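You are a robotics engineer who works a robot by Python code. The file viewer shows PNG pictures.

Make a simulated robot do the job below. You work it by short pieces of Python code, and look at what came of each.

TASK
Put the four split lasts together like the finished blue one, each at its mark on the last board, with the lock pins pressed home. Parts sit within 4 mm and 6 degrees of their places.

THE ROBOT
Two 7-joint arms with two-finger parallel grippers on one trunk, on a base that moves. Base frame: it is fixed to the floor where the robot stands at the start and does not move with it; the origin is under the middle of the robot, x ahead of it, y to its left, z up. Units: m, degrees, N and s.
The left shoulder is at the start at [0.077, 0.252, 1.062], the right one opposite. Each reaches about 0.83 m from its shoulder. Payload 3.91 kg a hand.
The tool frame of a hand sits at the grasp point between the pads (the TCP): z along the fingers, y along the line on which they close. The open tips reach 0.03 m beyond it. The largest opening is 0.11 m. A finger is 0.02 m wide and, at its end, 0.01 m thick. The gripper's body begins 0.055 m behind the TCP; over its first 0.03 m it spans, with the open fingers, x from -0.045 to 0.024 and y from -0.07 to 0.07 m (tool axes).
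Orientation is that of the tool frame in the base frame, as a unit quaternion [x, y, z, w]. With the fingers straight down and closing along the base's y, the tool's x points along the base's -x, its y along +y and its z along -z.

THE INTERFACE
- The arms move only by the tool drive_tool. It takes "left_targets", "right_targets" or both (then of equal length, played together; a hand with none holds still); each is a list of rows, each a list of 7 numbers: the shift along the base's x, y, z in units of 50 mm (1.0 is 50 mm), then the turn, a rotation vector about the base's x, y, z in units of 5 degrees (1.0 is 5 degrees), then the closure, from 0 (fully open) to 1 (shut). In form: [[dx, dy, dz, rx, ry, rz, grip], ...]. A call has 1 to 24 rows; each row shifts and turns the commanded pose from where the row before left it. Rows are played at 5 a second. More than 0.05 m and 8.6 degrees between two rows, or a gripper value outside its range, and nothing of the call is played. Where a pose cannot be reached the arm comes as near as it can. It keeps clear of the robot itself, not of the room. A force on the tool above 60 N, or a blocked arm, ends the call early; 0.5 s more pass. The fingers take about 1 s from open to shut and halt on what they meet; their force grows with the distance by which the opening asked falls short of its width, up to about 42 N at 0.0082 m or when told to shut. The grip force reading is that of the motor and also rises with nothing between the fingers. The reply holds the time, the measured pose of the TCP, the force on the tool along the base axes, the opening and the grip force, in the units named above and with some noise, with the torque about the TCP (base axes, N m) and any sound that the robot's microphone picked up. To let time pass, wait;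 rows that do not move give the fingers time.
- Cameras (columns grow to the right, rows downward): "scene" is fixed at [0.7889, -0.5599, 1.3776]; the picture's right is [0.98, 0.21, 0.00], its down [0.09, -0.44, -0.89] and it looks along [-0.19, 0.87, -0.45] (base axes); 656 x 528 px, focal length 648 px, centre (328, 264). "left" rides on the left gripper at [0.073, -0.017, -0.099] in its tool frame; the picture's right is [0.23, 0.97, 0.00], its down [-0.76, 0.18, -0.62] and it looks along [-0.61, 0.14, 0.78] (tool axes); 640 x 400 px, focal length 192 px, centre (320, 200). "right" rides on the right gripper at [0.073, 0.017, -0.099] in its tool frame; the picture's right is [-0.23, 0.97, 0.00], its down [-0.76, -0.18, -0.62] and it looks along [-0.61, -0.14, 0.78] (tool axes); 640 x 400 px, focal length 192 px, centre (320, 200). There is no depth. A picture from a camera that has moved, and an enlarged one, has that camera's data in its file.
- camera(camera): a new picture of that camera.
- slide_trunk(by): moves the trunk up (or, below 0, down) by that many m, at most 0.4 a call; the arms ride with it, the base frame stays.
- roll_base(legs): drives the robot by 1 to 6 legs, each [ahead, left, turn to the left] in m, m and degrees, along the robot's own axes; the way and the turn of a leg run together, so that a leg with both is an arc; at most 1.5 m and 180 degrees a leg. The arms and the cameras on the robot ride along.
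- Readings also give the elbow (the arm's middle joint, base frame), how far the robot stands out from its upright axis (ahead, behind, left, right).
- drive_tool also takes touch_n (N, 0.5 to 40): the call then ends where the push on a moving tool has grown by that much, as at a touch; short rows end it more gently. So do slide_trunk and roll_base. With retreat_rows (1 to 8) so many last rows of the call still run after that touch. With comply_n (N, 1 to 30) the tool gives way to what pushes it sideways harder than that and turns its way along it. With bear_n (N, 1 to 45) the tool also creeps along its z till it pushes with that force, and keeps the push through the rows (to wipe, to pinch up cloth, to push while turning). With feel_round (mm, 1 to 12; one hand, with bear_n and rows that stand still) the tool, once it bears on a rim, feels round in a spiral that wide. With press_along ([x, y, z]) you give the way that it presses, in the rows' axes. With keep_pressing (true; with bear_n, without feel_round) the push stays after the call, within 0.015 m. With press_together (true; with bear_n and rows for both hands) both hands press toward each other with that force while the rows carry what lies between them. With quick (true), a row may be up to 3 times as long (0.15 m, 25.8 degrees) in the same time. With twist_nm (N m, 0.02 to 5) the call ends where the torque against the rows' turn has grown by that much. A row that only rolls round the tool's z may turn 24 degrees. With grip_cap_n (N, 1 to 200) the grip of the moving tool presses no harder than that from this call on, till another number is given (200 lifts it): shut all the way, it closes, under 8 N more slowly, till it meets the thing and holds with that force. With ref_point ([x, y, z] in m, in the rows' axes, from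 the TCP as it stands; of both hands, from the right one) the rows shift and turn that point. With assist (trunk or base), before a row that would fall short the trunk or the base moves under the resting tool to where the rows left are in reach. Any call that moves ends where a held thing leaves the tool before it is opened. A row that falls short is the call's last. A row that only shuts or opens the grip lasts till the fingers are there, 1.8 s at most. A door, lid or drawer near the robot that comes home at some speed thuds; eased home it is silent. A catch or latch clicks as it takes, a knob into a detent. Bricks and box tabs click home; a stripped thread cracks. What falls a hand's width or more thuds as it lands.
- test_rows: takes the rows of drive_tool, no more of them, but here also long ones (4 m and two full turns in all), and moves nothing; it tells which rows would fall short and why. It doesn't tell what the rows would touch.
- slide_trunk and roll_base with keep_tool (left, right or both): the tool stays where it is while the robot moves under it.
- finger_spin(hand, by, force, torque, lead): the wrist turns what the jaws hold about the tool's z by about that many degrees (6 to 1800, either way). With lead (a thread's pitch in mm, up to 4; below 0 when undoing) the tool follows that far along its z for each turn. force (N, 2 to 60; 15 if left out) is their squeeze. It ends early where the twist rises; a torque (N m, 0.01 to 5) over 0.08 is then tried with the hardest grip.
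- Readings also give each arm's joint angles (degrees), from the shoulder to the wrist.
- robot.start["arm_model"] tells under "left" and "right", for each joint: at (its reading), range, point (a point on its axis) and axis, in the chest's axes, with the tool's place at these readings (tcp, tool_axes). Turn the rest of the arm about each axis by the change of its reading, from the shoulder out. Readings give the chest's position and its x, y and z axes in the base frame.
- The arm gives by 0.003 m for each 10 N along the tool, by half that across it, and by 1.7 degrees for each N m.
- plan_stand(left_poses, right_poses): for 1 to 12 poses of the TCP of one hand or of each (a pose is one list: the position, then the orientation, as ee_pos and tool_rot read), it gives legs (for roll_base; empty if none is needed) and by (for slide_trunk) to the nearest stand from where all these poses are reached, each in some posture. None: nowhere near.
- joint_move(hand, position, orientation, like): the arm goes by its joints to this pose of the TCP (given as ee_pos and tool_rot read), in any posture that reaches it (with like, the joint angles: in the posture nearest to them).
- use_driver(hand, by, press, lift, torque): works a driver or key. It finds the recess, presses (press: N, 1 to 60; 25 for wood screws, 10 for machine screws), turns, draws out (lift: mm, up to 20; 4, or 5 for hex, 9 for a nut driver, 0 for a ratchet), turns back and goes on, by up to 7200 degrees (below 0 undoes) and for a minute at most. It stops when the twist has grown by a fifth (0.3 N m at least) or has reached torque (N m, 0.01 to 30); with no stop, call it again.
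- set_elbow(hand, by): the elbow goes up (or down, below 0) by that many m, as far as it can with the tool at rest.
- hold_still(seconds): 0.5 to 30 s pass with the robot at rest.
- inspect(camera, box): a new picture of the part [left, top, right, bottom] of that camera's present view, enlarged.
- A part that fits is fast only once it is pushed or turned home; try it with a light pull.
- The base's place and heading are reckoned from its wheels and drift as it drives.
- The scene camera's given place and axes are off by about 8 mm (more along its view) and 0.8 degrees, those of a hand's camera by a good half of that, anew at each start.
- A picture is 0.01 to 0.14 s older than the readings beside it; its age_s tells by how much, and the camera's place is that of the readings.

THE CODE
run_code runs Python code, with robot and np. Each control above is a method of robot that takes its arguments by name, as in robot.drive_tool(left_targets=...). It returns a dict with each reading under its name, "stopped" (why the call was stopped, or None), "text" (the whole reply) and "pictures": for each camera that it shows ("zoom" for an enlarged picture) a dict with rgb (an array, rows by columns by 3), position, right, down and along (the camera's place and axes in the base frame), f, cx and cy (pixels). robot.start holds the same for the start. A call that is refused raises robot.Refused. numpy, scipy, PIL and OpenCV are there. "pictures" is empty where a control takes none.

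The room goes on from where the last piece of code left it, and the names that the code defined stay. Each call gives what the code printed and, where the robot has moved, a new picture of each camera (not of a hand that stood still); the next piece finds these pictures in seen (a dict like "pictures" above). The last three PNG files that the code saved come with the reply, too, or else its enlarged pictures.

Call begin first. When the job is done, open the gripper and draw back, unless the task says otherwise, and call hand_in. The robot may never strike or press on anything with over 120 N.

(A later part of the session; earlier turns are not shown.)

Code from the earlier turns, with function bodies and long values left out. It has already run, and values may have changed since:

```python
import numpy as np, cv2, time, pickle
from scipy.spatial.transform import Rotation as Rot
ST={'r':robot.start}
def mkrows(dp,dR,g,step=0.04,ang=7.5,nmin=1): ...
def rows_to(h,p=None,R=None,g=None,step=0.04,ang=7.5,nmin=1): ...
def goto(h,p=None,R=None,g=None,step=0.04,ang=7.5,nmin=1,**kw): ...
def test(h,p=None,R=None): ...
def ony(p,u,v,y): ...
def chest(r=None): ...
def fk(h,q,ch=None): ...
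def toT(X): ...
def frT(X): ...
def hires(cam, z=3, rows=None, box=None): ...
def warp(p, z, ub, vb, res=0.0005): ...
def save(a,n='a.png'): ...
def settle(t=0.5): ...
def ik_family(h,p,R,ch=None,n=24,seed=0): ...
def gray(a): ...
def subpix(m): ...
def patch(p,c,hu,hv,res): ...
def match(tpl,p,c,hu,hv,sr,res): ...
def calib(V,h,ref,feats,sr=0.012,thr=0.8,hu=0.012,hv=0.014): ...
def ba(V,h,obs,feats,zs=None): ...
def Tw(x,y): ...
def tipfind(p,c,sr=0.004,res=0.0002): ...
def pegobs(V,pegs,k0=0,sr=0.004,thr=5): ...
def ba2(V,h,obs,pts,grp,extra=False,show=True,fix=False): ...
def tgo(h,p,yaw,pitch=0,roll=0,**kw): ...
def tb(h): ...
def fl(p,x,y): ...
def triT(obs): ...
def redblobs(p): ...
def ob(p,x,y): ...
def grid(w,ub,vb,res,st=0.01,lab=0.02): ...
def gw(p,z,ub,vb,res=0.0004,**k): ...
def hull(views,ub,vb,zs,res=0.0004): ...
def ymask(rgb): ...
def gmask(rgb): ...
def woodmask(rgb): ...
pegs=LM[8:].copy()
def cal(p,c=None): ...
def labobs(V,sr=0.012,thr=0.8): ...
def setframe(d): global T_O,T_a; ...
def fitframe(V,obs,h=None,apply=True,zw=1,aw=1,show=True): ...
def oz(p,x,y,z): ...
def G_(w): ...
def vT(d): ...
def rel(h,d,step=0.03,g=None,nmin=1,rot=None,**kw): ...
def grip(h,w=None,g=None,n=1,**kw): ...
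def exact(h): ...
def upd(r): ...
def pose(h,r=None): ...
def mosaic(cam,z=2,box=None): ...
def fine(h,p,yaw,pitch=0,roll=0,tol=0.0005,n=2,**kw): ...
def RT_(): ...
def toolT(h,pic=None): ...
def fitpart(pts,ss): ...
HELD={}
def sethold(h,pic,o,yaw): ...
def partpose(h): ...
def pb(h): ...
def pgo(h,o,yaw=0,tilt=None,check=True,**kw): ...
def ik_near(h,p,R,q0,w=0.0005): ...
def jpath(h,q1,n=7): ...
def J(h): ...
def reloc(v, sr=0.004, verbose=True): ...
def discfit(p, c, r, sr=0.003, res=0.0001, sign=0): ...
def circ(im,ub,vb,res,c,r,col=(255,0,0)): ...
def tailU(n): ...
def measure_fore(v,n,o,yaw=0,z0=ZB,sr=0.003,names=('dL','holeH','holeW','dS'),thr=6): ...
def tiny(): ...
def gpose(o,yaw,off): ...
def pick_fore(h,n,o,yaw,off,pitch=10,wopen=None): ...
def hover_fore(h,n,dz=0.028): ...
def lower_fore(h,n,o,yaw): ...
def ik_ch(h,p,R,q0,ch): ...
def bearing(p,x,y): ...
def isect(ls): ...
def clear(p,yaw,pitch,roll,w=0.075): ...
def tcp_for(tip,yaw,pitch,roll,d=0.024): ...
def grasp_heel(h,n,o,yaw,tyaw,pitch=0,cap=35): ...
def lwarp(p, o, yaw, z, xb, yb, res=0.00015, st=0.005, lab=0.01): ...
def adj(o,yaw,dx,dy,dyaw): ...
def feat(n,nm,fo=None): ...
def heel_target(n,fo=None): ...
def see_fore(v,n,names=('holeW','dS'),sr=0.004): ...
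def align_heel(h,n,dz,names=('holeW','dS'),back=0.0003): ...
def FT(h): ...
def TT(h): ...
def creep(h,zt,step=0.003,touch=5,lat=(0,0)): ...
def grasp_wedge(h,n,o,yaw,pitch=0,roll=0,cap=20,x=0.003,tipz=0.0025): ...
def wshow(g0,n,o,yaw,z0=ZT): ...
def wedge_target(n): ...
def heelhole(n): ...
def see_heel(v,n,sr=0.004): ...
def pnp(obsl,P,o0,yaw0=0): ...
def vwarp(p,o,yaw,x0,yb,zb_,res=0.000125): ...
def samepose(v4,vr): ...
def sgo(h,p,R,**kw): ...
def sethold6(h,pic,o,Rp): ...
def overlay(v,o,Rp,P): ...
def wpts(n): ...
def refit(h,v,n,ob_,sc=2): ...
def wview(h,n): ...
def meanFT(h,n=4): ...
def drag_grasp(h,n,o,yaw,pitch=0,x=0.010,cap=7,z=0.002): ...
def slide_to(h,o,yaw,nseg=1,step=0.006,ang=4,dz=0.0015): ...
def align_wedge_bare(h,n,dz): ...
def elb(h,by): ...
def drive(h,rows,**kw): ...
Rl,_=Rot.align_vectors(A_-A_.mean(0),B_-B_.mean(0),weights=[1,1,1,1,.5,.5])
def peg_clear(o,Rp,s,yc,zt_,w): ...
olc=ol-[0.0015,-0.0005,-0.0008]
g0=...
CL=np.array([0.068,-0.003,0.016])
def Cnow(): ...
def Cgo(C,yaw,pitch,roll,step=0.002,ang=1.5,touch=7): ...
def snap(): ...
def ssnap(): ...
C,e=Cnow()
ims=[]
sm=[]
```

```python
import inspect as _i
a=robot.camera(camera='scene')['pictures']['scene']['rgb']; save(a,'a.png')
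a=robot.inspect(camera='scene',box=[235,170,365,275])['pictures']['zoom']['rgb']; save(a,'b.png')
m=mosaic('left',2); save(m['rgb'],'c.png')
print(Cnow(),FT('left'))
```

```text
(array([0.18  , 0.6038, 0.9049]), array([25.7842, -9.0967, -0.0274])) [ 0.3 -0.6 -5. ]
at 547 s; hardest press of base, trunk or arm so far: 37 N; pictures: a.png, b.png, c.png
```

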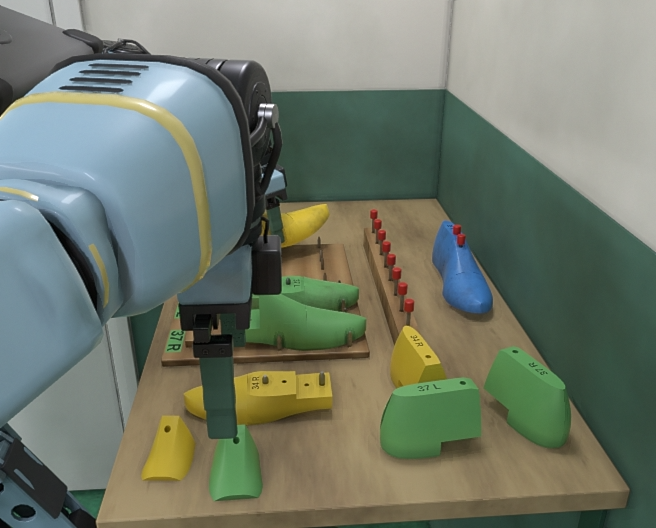

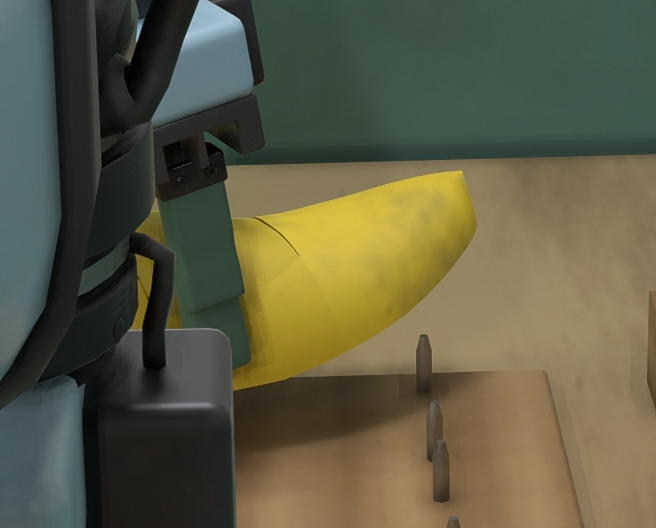

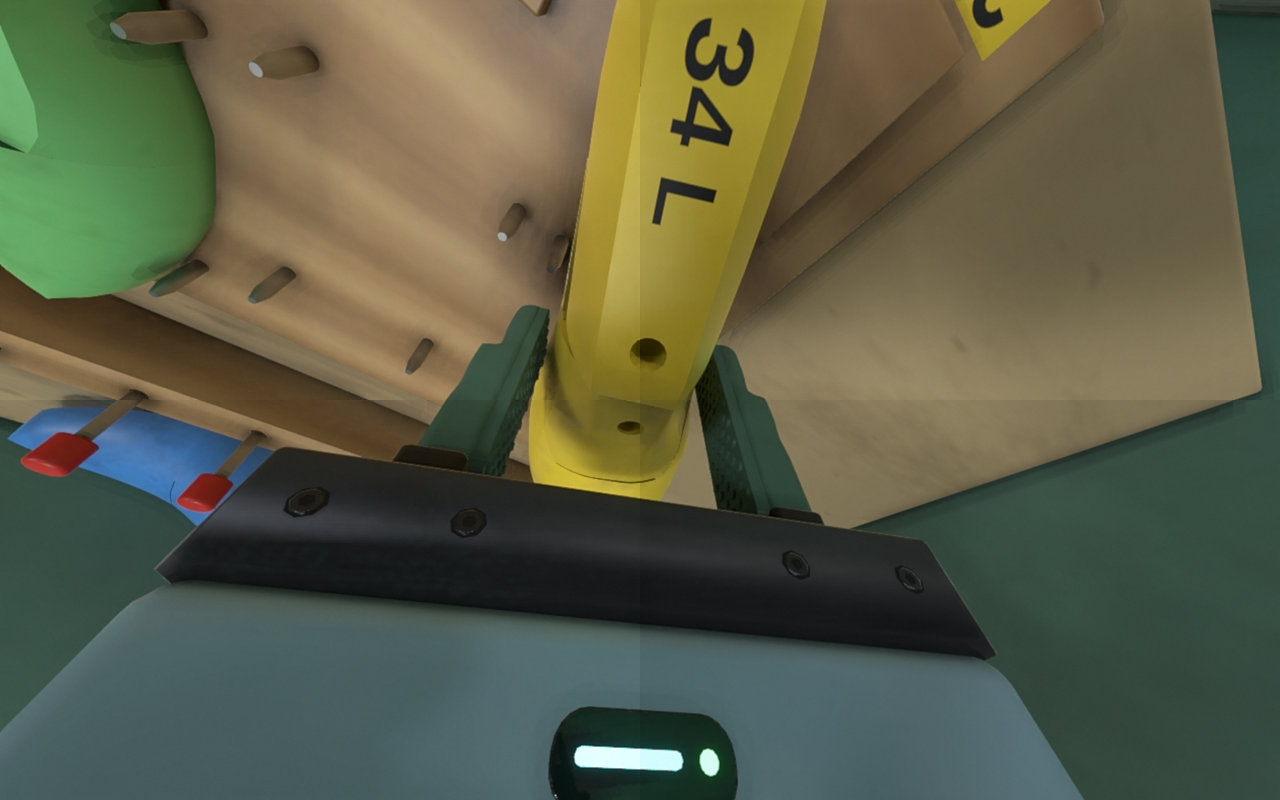

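```python
ims=[];sm=[]
for v in (0.612,0.620,0.628):
    ok=Cgo([0.180,v,0.905],25.8,-9,0,step=0.002,touch=6)
    ims.append(snap()); sm.append(ssnap())
    if not ok or abs(TT('left')[2])>0.35: break
save(np.vstack([np.hstack(ims),np.hstack(sm)]),'a.png')
```

```text
[0.179  0.6126 0.9045] [25.836  -9.0938 -0.0661] F [-0.3 -0.7 -3.6] T [-0.07  0.14  0.09] 0.0579 elb [-0.1   0.77  1.18]
[0.1796 0.6193 0.905 ] [25.7886 -9.049  -0.0488] F [ 0.3 -0.9 -4.2] T [-0.06  0.09  0.01] 0.0579 elb [-0.11  0.77  1.18]
[0.1817 0.628  0.9053] [25.8459 -9.0572 -0.0673] F [ 0.8 -0.4 -2.9] T [-0.05  0.08  0.06] 0.0579 elb [-0.11  0.77  1.18]
at 552 s; hardest press of base, trunk or arm so far: 37 N; pictures: scene, left, a.png
```

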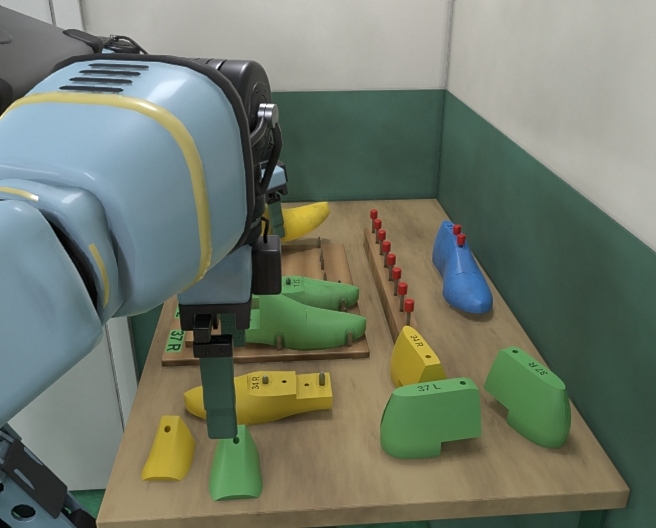

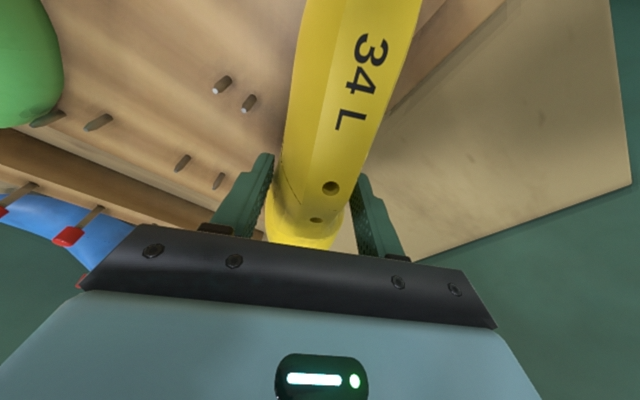

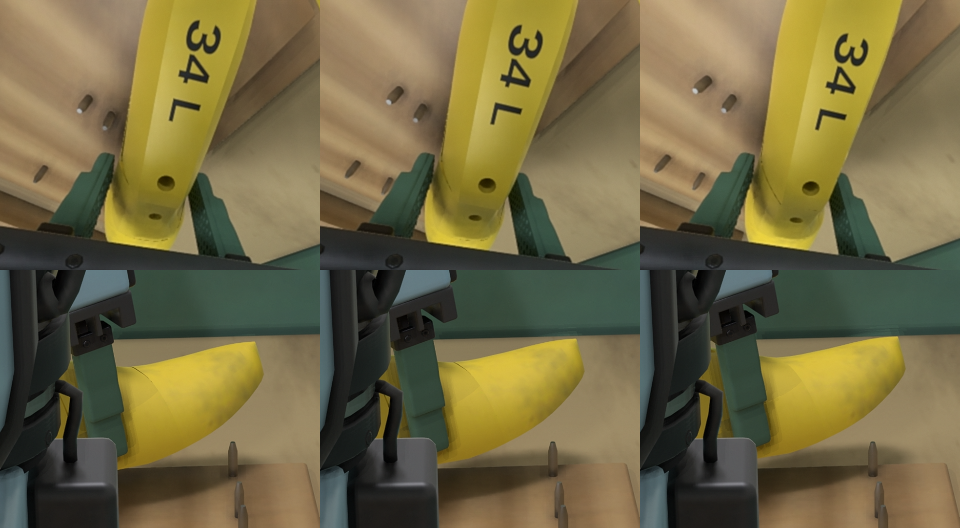

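```python
m=mosaic('left',2); save(m['rgb'],'c.png')
a=robot.inspect(camera='scene',box=[235,170,365,275])['pictures']['zoom']['rgb']; save(a,'b.png')
m2=mosaic('right',2); save(m2['rgb'],'a.png')
print(meanFT('left'))
```

```text
(array([-0.13,  0.25, -3.92]), array([-0.06 ,  0.088,  0.017]))
at 554 s; hardest press of base, trunk or arm so far: 37 N; pictures: scene, c.png, b.png, a.png
```

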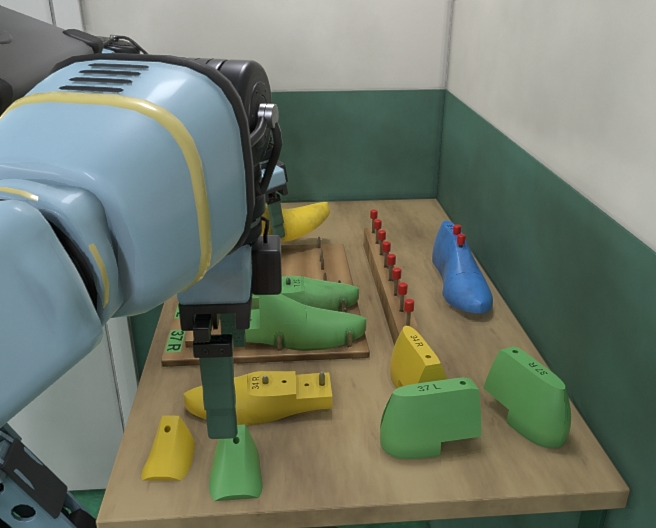

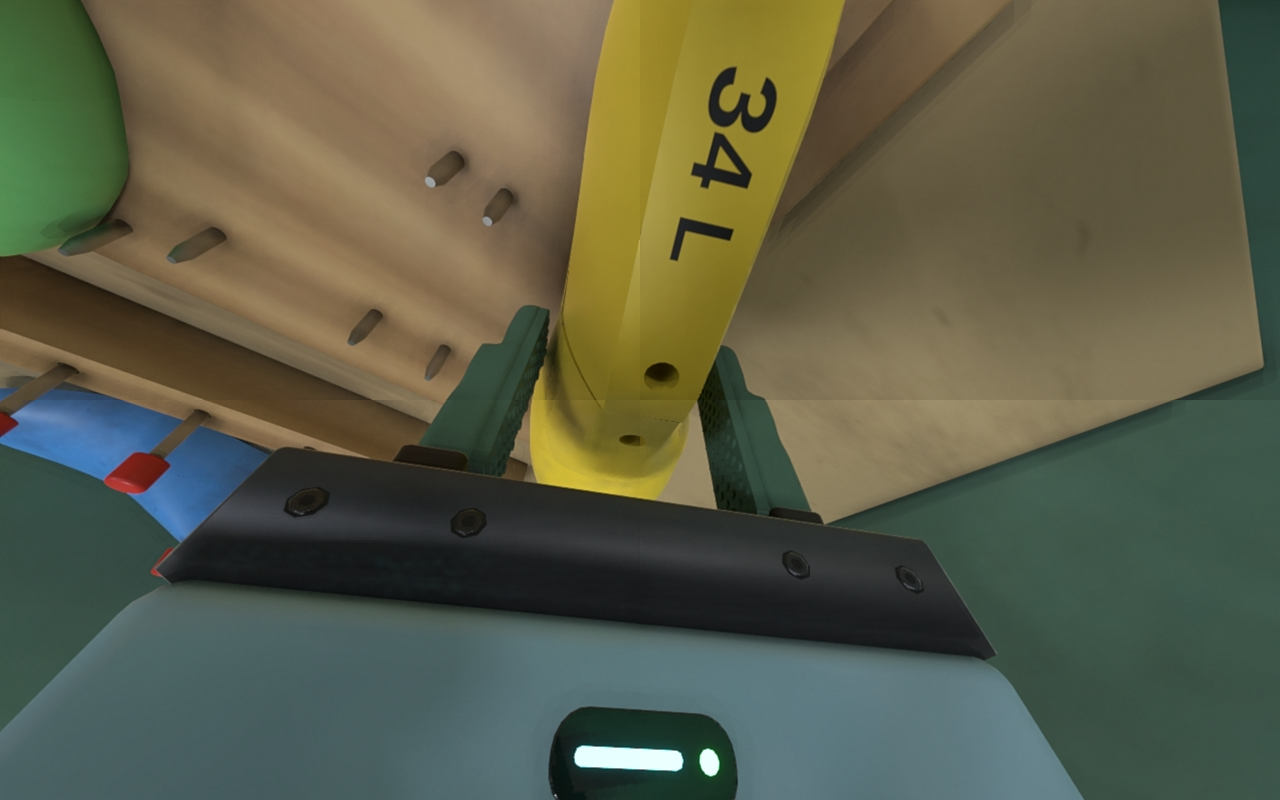

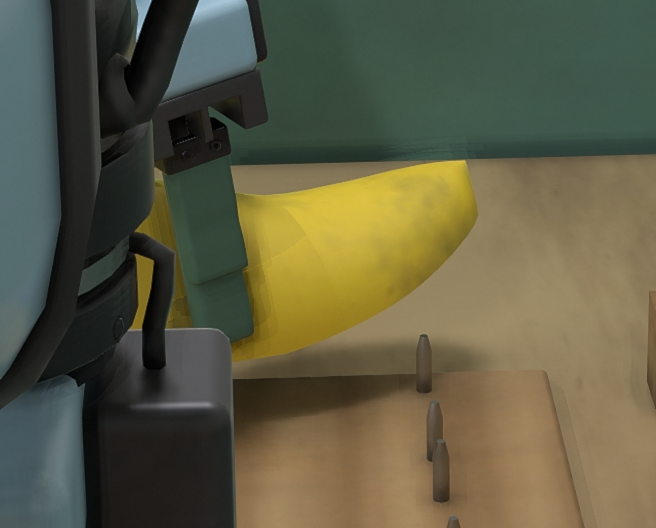

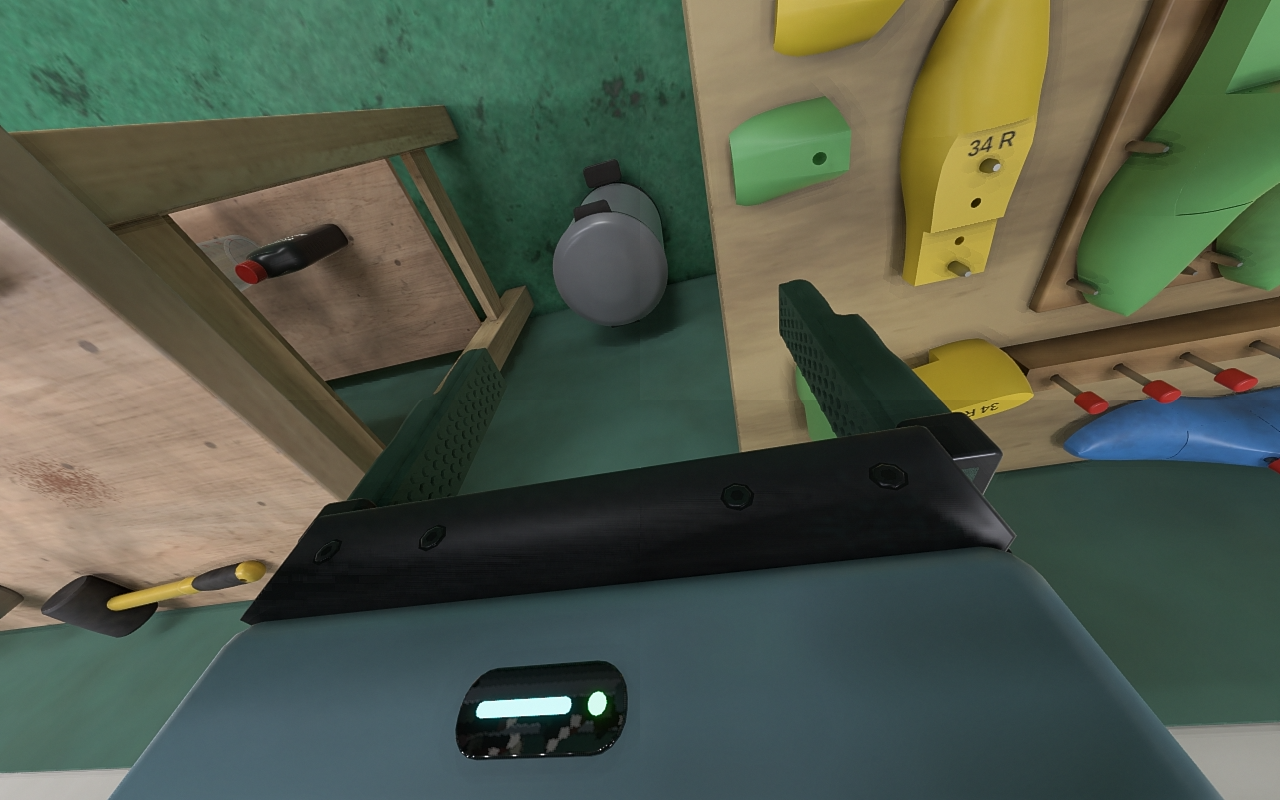

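```python
ims=[];sm=[]
for v in (0.634,0.640,0.646):
    ok=Cgo([0.180,v,0.905],25.8,-9,0,step=0.002,touch=6)
    ims.append(snap()); sm.append(ssnap())
    if not ok or abs(TT('left')[2])>0.35: break
save(np.vstack([np.hstack(ims),np.hstack(sm)]),'a.png')
```

```text
[0.1794 0.6345 0.9051] [25.7848 -9.0475 -0.1018] F [ 0.4 -0.1 -3.9] T [-0.07  0.06  0.  ] 0.0579 elb [-0.12  0.77  1.18]
[0.1805 0.6405 0.905 ] [25.7591 -8.4881  0.1074] F [ 0.1 -0.6 -4.1] T [-0.03  0.07  0.05] 0.0579 elb [-0.12  0.77  1.19]
[0.1798 0.6455 0.9041] [25.9035 -9.016   0.2588] F [-0.2  0.1 -4.2] T [-0.03  0.09  0.02] 0.0579 elb [-0.12  0.77  1.19]
at 559 s; hardest press of base, trunk or arm so far: 37 N; pictures: scene, left, a.png
```

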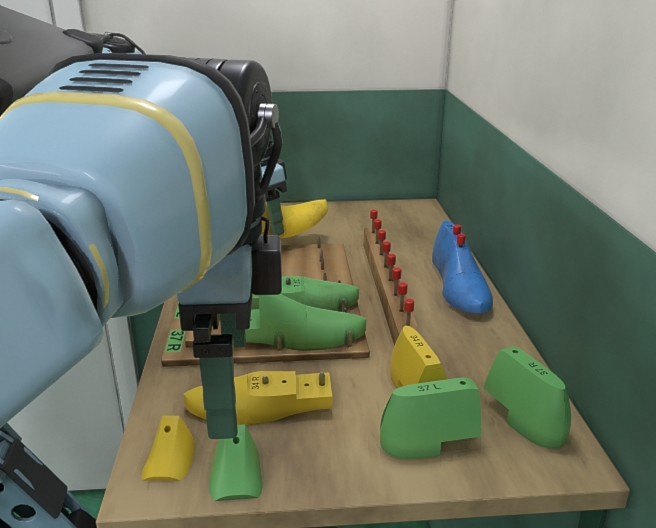

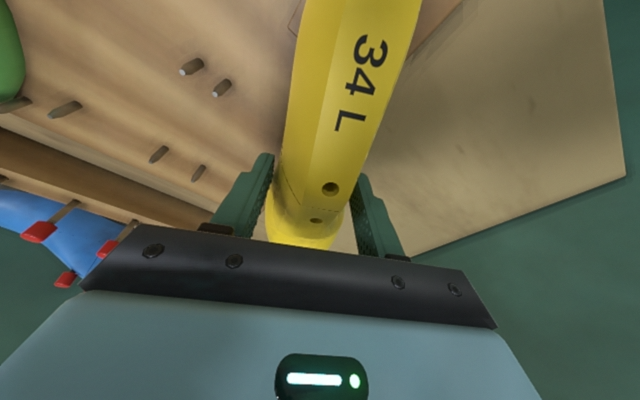

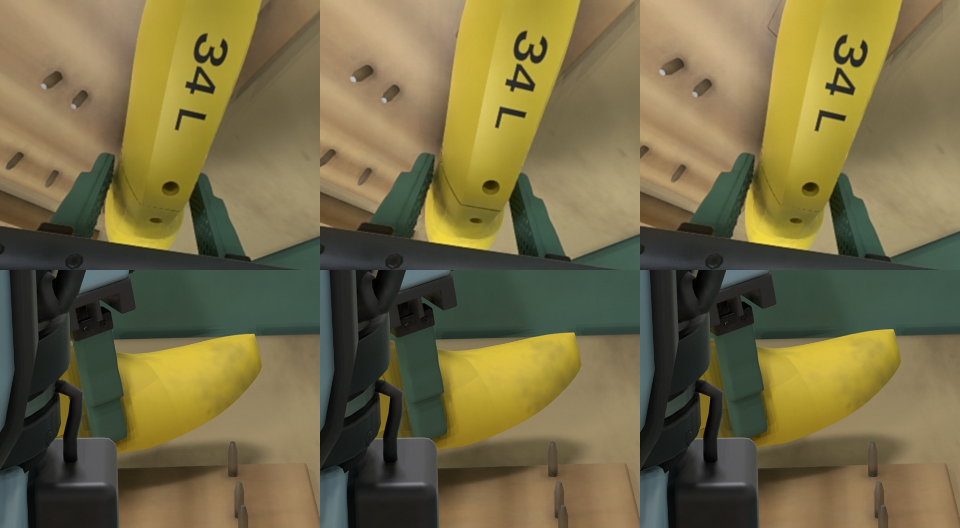

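```python
ims=[];sm=[]
Hb=np.array([0.080,0.598])
ok=Cgo([0.180,0.646,0.908],25.8,-9,0,step=0.002,touch=6)
for yw in (18,9,0):
    c=Hb+0.111*np.array([np.cos(np.radians(yw)),np.sin(np.radians(yw))])+[0,0.002*(1-yw/25.8)]
    ok=Cgo([c[0],c[1],0.908],yw,-9,0,step=0.003,touch=6)
    ims.append(snap()); sm.append(ssnap())
    if not ok or abs(TT('left')[2])>0.35: break
m=mosaic('left',2); save(m['rgb'],'c.png')
save(np.vstack([np.hstack(ims),np.hstack(sm)]),'a.png')
```

```text
[0.1795 0.6467 0.9081] [25.8085 -9.3719  0.0763] F [ 0.1  0.6 -3.4] T [-0.02  0.02  0.03] 0.0579 elb [-0.12  0.77  1.19]
[0.1861 0.6327 0.9081] [18.2278 -8.6803 -0.4018] F [ 0.4 -0.  -4.5] T [-0.02  0.07 -0.01] 0.0579 elb [-0.11  0.78  1.18]
[0.1893 0.6168 0.9087] [ 8.7929 -9.2556  0.0138] F [-0.2 -0.1 -4.2] T [-0.02  0.09 -0.02] 0.0576 elb [-0.11  0.78  1.18]
[0.1914 0.5985 0.9081] [-0.0887 -8.626   0.1642] F [-0.6  0.1 -3.8] T [-0.02  0.1   0.  ] 0.0576 elb [-0.1   0.77  1.18]
at 567 s; hardest press of base, trunk or arm so far: 37 N; pictures: scene, left, c.png, a.png
```

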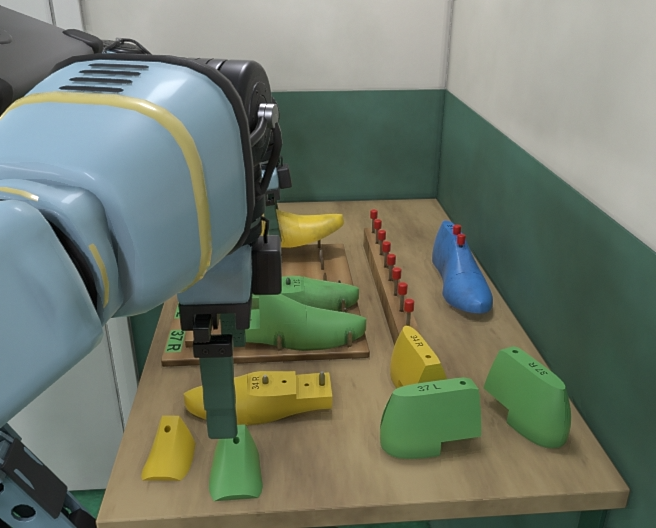

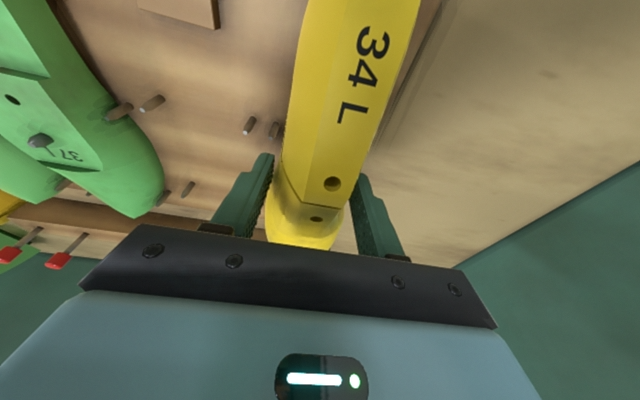

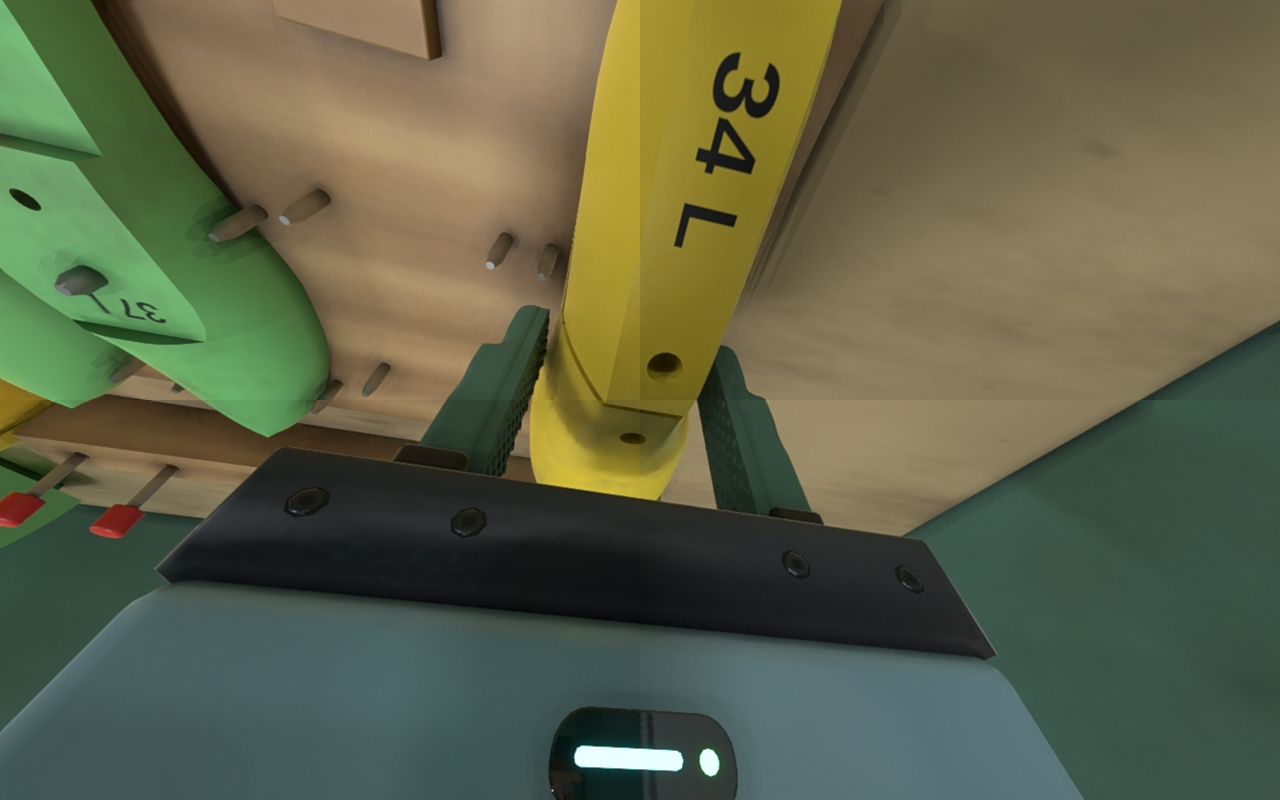

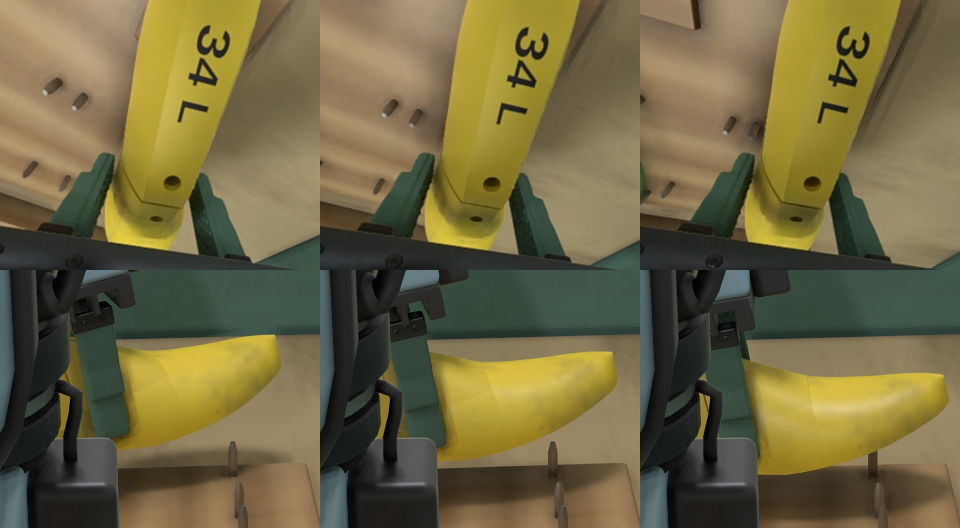

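```python
v=m
C,e=Cnow(); print(C,e)
for pit in (-9,-11,-13):
    Rp=Rot.from_euler('ZYX',[0,pit,0],degrees=True); o=C-Rp.apply(CL)
    for nm,P,uv in [('heelhole',(0.0304,0,0.0772),(664,365)),('wedgehole',(0.0586,0,0.0674),(632,438)),('hfl',(0.0441,0.009,0.0765),(682,415)),('hfr',(0.0441,-0.009,0.0765),(606,402)),('lab',(0.0,0,0.0772),(727,150))]:
        X=o+Rp.apply(P); Y=oz(v,*uv,X[2]); print(pit,nm,X.round(4),Y.round(4),((Y-X)*1000).round(1))
print(pegs.round(4))
```

```text
[0.1912 0.599  0.9081] [-0.0675 -8.6882  0.2583]
-9 heelhole [0.1445 0.602  0.9627] [0.1364 0.5994 0.9627] [-8.2 -2.6  0. ]
-9 wedgehole [0.1739 0.602  0.9574] [0.168  0.5996 0.9574] [-5.9 -2.4  0. ]
-9 hfl [0.1582 0.611  0.9641] [0.1483 0.6068 0.9641] [-9.9 -4.2  0. ]
-9 hfr [0.1582 0.593  0.9641] [0.1484 0.5899 0.9641] [-9.8 -3.1  0. ]
-9 lab [0.1145 0.602  0.9579] [0.1002 0.5982 0.9579] [-14.3  -3.8   0. ]
-11 heelhole [0.1426 0.602  0.961 ] [0.1378 0.5998 0.961 ] [-4.9 -2.2  0. ]
-11 wedgehole [0.1722 0.602  0.9568] [0.1688 0.5998 0.9568] [-3.4 -2.3  0. ]
-11 hfl [0.1562 0.611  0.9629] [0.1496 0.6073 0.9629] [-6.7 -3.7  0. ]
-11 hfr [0.1562 0.593  0.9629] [0.1497 0.59   0.9629] [-6.5 -3.   0. ]
-11 lab [0.1128 0.602  0.9552] [0.1007 0.5988 0.9552] [-12.1  -3.2   0. ]
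-13 heelhole [0.1408 0.602  0.9593] [0.1393 0.6003 0.9593] [-1.6 -1.8  0. ]
-13 wedgehole [0.1705 0.602  0.9561] [0.1697 0.5999 0.9561] [-0.8 -2.1  0. ]
-13 hfl [0.1543 0.611  0.9617] [0.1509 0.6078 0.9617] [-3.4 -3.2  0. ]
-13 hfr [0.1543 0.593  0.9617] [0.1511 0.5902 0.9617] [-3.3 -2.9  0. ]
-13 lab [0.1112 0.602  0.9524] [0.1013 0.5994 0.9524] [-9.9 -2.6  0. ]
[[0.1833 0.2827 0.885 ]
 [0.1834 0.3586 0.885 ]
 [0.283  0.2847 0.885 ]
 [0.2832 0.3509 0.885 ]
 [0.1834 0.3711 0.885 ]
 [0.1832 0.4473 0.885 ]
 [0.2832 0.3788 0.885 ]
 [0.2834 0.4456 0.885 ]
 [0.1707 0.4741 0.885 ]
 [0.1712 0.544  0.885 ]
 [0.2614 0.4762 0.885 ]
 [0.2618 0.5371 0.885 ]
 [0.1711 0.563  0.885 ]
 [0.1709 0.6333 0.885 ]
 [0.2619 0.5702 0.885 ]
 [0.2623 0.6313 0.885 ]]
at 567 s; hardest press of base, trunk or arm so far: 37 N; pictures: none, as the robot has not moved
```

```python
ims=[];sm=[]
for c in ([0.178,0.5985,0.906],[0.165,0.5985,0.904],[0.1645,0.5983,0.896]):
    ok=Cgo(c,0,-9,0,step=0.002,touch=5)
    ims.append(snap()); sm.append(ssnap())
    if not ok or abs(TT('left')[2])>0.35: break
m=mosaic('left',2); save(m['rgb'],'c.png')
save(np.vstack([np.hstack(ims),np.hstack(sm)]),'a.png')
```

```text
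[0.1785 0.5996 0.9065] [-0.0429 -9.0923  0.1765] F [ 0.7  1.2 -3.9] T [-0.02  0.1   0.02] 0.0576 elb [-0.11  0.77  1.18]
[0.1641 0.5978 0.9029] [-0.0004 -8.8398 -0.2805] F [-0.7  0.3 -4.2] T [0.01 0.04 0.05] 0.0576 elb [-0.12  0.77  1.19]
[0.1658 0.5976 0.8971] [-0.0218 -9.2438  0.0391] F [-0.4 -0.9 -3.2] T [-0.06  0.11 -0.02] 0.0576 elb [-0.12  0.77  1.18]
at 573 s; hardest press of base, trunk or arm so far: 37 N; pictures: scene, left, c.png, a.png
```

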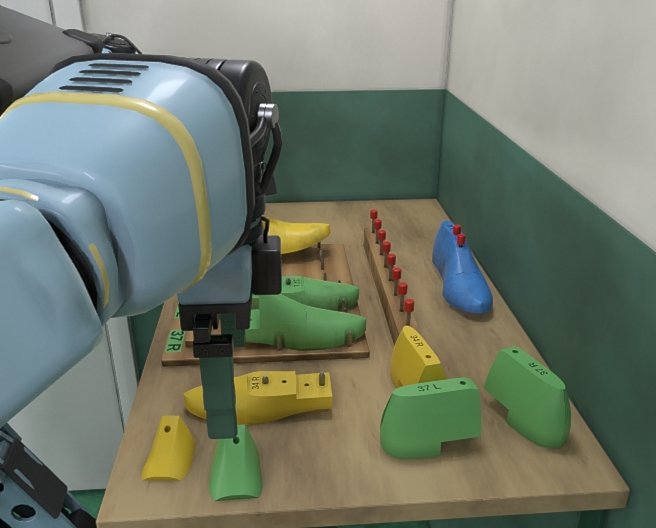

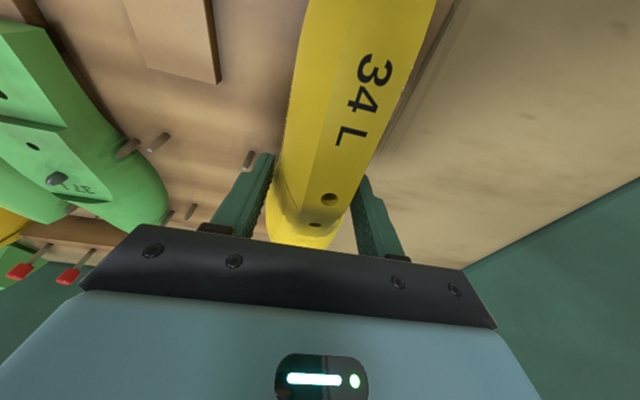

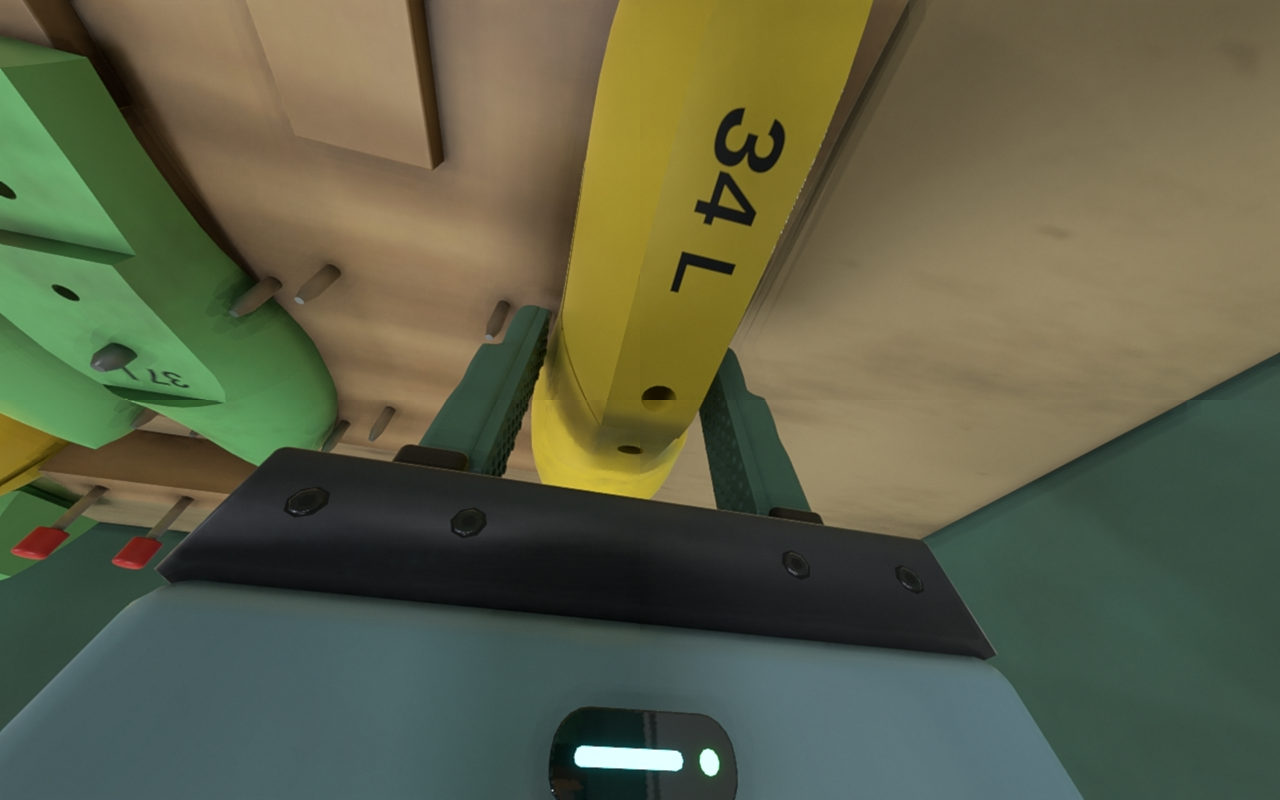

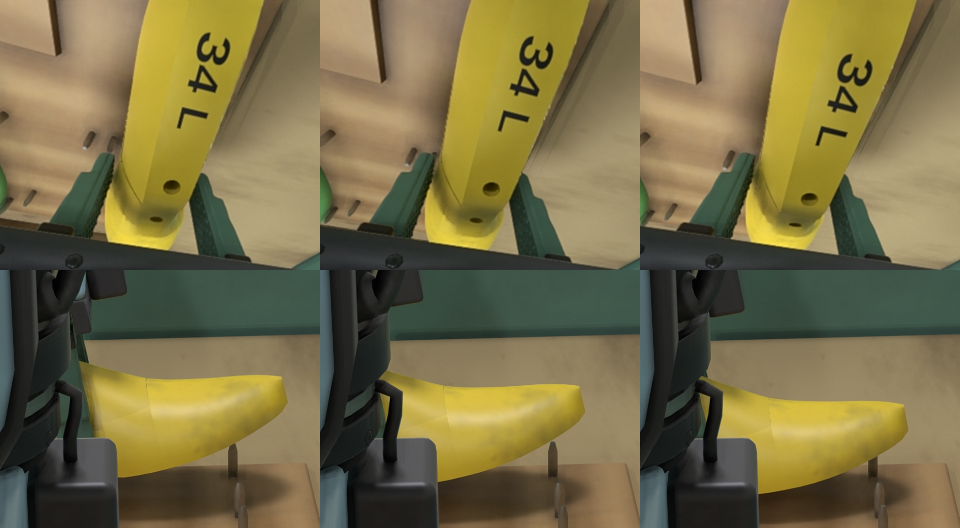

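```python
ims=[];sm=[]
for c in ([0.1635,0.5983,0.889],[0.1635,0.5983,0.883],[0.1635,0.5983,0.879]):
    ok=Cgo(c,0,-9,0,step=0.001,touch=6)
    ims.append(snap()); sm.append(ssnap())
    if not ok or abs(TT('left')[2])>0.35 or FT('left')[2]>1: break
m=mosaic('left',2); save(m['rgb'],'c.png')
save(np.vstack([np.hstack(ims),np.hstack(sm)]),'a.png')
```

```text
[0.164  0.5977 0.8892] [-0.3968 -9.1751 -0.2264] F [ 1.5 -3.1 -3. ] T [-0.04  0.03 -0.06] 0.0579 elb [-0.12  0.77  1.18]
[0.1636 0.5972 0.8836] [-0.2935 -8.7345 -0.1498] F [ 2.7 -3.7 -1.6] T [-0.18  0.   -0.16] 0.0579 elb [-0.12  0.78  1.18]
STOPPED stopped in row 5 (left hand): the force on the tool changed by as much as w
[0.1634 0.5967 0.8812] [ 0.1853 -8.9097 -0.1257] F [ 1.7 -5.4 -4.2] T [-0.2  -0.   -0.17] 0.0578 elb [-0.12  0.77  1.18]
at 580 s; hardest press of base, trunk or arm so far: 37 N; pictures: scene, left, c.png, a.png
```

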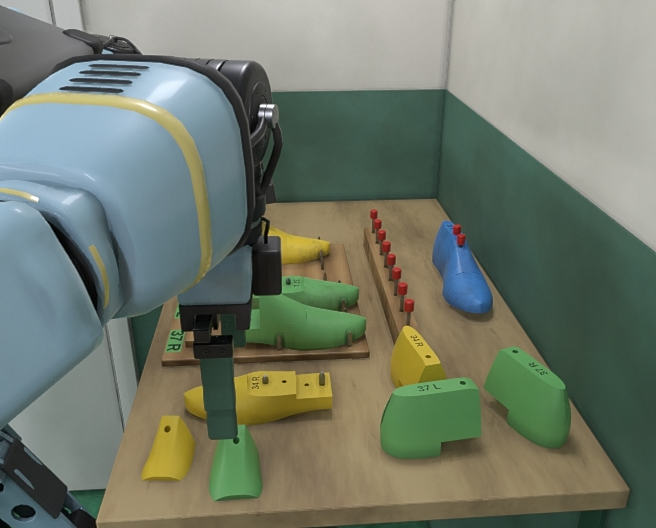

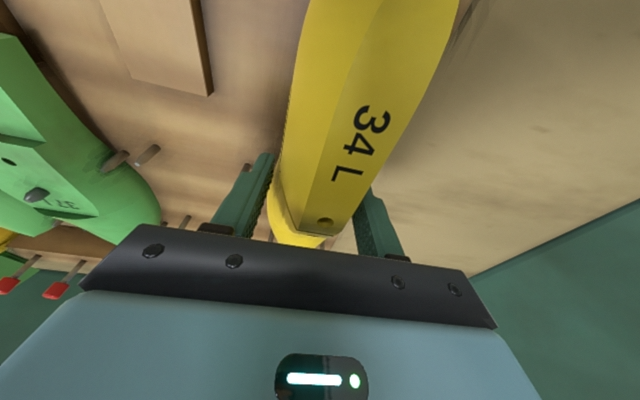

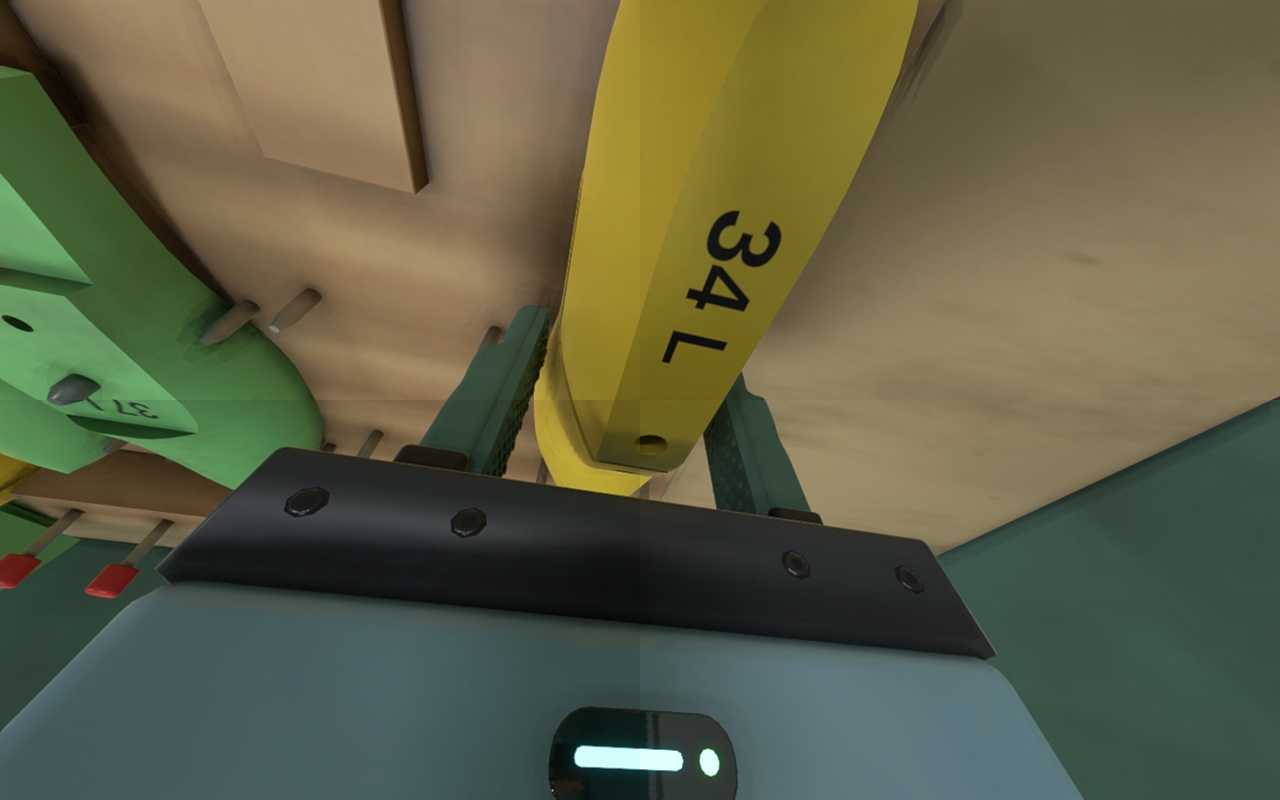

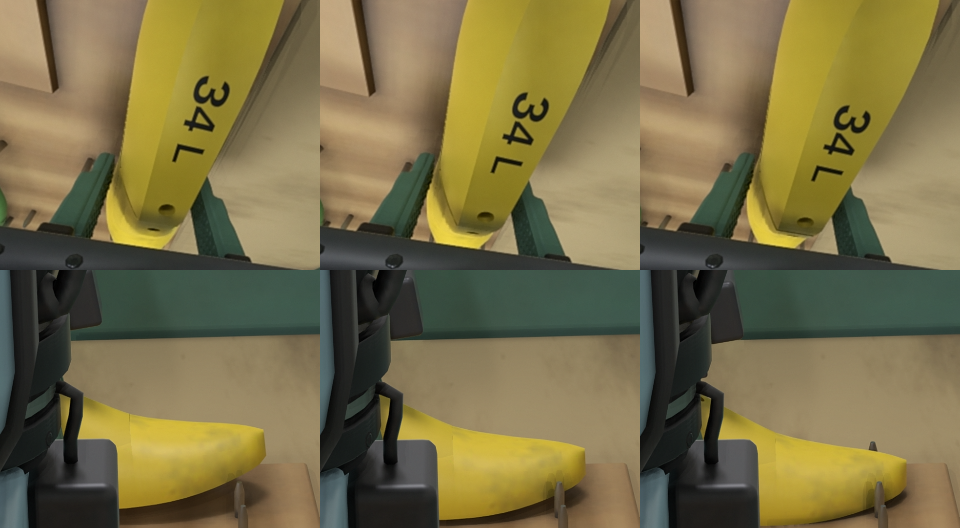

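```python
v=m
for z in (0.9395,0.9415): print(oz(v,651,443,z),oz(v,598,459,z-0.001),oz(v,668,472,z-0.001),oz(v,731,285,z))
print(meanFT('left'))
r=rel('left',[0,-0.002,0],step=0.001,touch_n=6); settle(); print(Cnow(),FT('left'),TT('left'))
for i in range(4):
    r=rel('left',[0,0,-0.0012],step=0.0006,touch_n=6); settle(); print(Cnow(),FT('left'),TT('left'))
    if r['stopped'] or FT('left')[2]>0.5: break
m=mosaic('left',2); save(m['rgb'],'c.png'); save(ssnap(),'a.png')
```

```text
[0.129  0.6003 0.9395] [0.1404 0.5896 0.9385] [0.1412 0.6081 0.9385] [0.0867 0.6019 0.9395]
[0.1264 0.5997 0.9415] [0.1374 0.5894 0.9405] [0.1382 0.6071 0.9405] [0.0857 0.6012 0.9415]
(array([ 1.95, -4.72, -3.55]), array([-0.172, -0.01 , -0.162]))
(array([0.1633, 0.5969, 0.8814]), array([ 0.3932, -8.988 ,  0.0038])) [ 1.9 -1.3 -2.9] [-0.15 -0.02 -0.11]
(array([0.163 , 0.5964, 0.8815]), array([ 0.3075, -8.9513,  0.0619])) [2.7 0.6 0.4] [-0.14 -0.03 -0.13]
(array([0.1629, 0.5963, 0.8812]), array([ 0.3478, -9.0341,  0.0487])) [3.  1.5 2.7] [-0.14 -0.08 -0.13]
at 586 s; hardest press of base, trunk or arm so far: 37 N; pictures: scene, c.png, a.png
```

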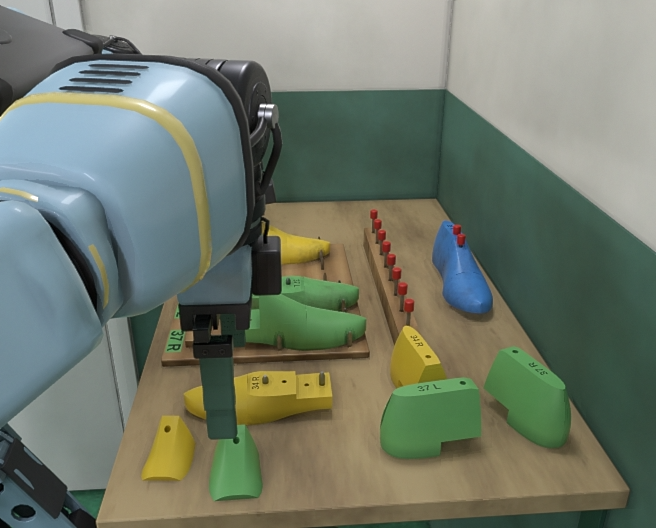

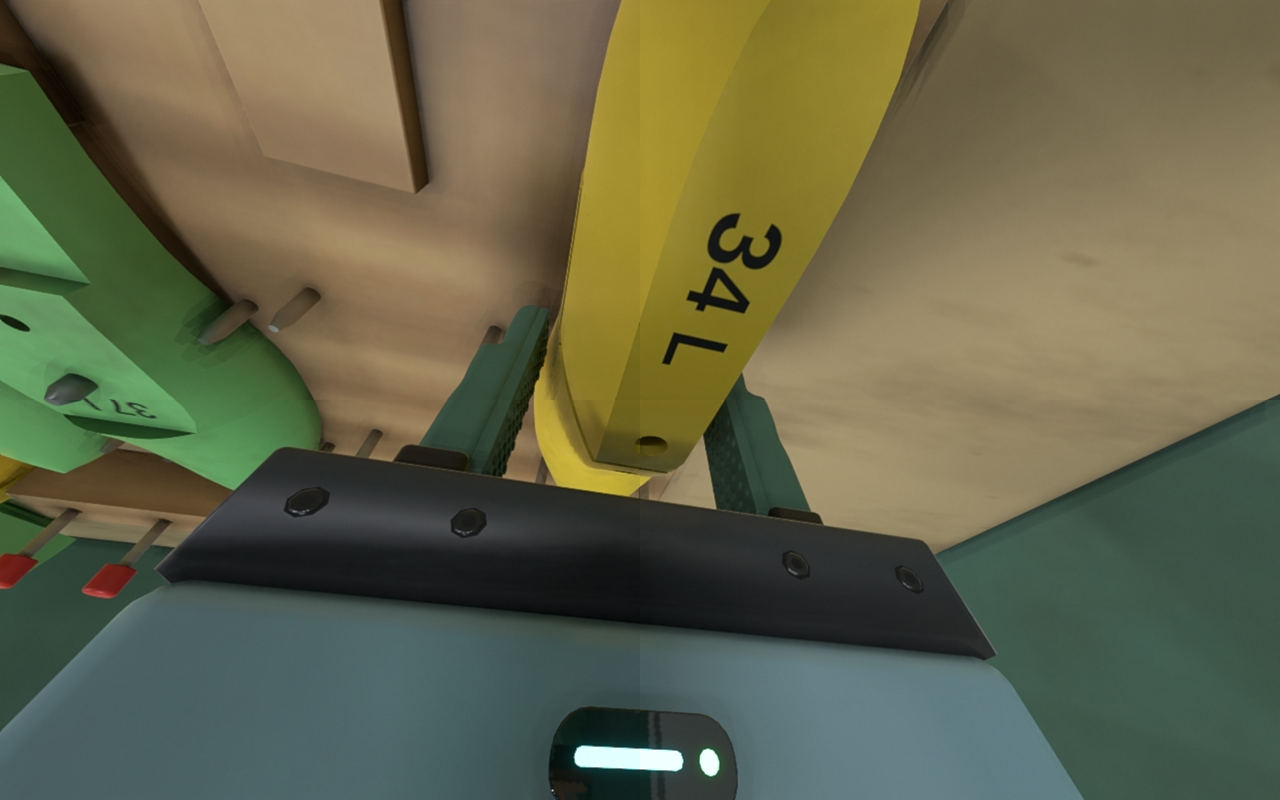

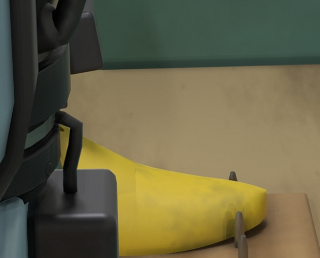

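```python
r=rel('left',[0,0,0.0008],step=0.001); 
for w in (0.056,0.060,0.066):
    r=grip('left',w,n=2); settle(); print(ST['r']['left_gripper_width'],FT('left'),TT('left'),[l for l in r['text'].split('\n') if 'sound' in l or 'thud' in l])
a=snap()
r=rel('left',[-0.002,0,0.03],step=0.005,touch_n=5); print(FT('left'))
r=rel('left',[0,0,0.04],step=0.015,touch_n=5); settle(); tb('left')
m=mosaic('left',2); save(m['rgb'],'c.png'); save(np.hstack([a[:258],ssnap()]),'a.png')
```

```text
0.0582 [ 0.1  0.2 -2.5] [-0.04  0.06  0.02] []
0.0601 [0.3 0.9 0.9] [-0.03  0.01  0.  ] []
0.0663 [-0.9 -0.1 -0.7] [0.02 0.04 0.01] []
[-0.8  0.6  0.1]
left [0.146  0.5972 0.9793] yaw 0.4 z [ 0.152  0.    -0.988] F [0.2, -0.6, -0.2] w 0.0663 gf 0.0 elb [-0.13  0.77  1.2 ]
at 595 s; hardest press of base, trunk or arm so far: 37 N; pictures: scene, left, c.png, a.png
```

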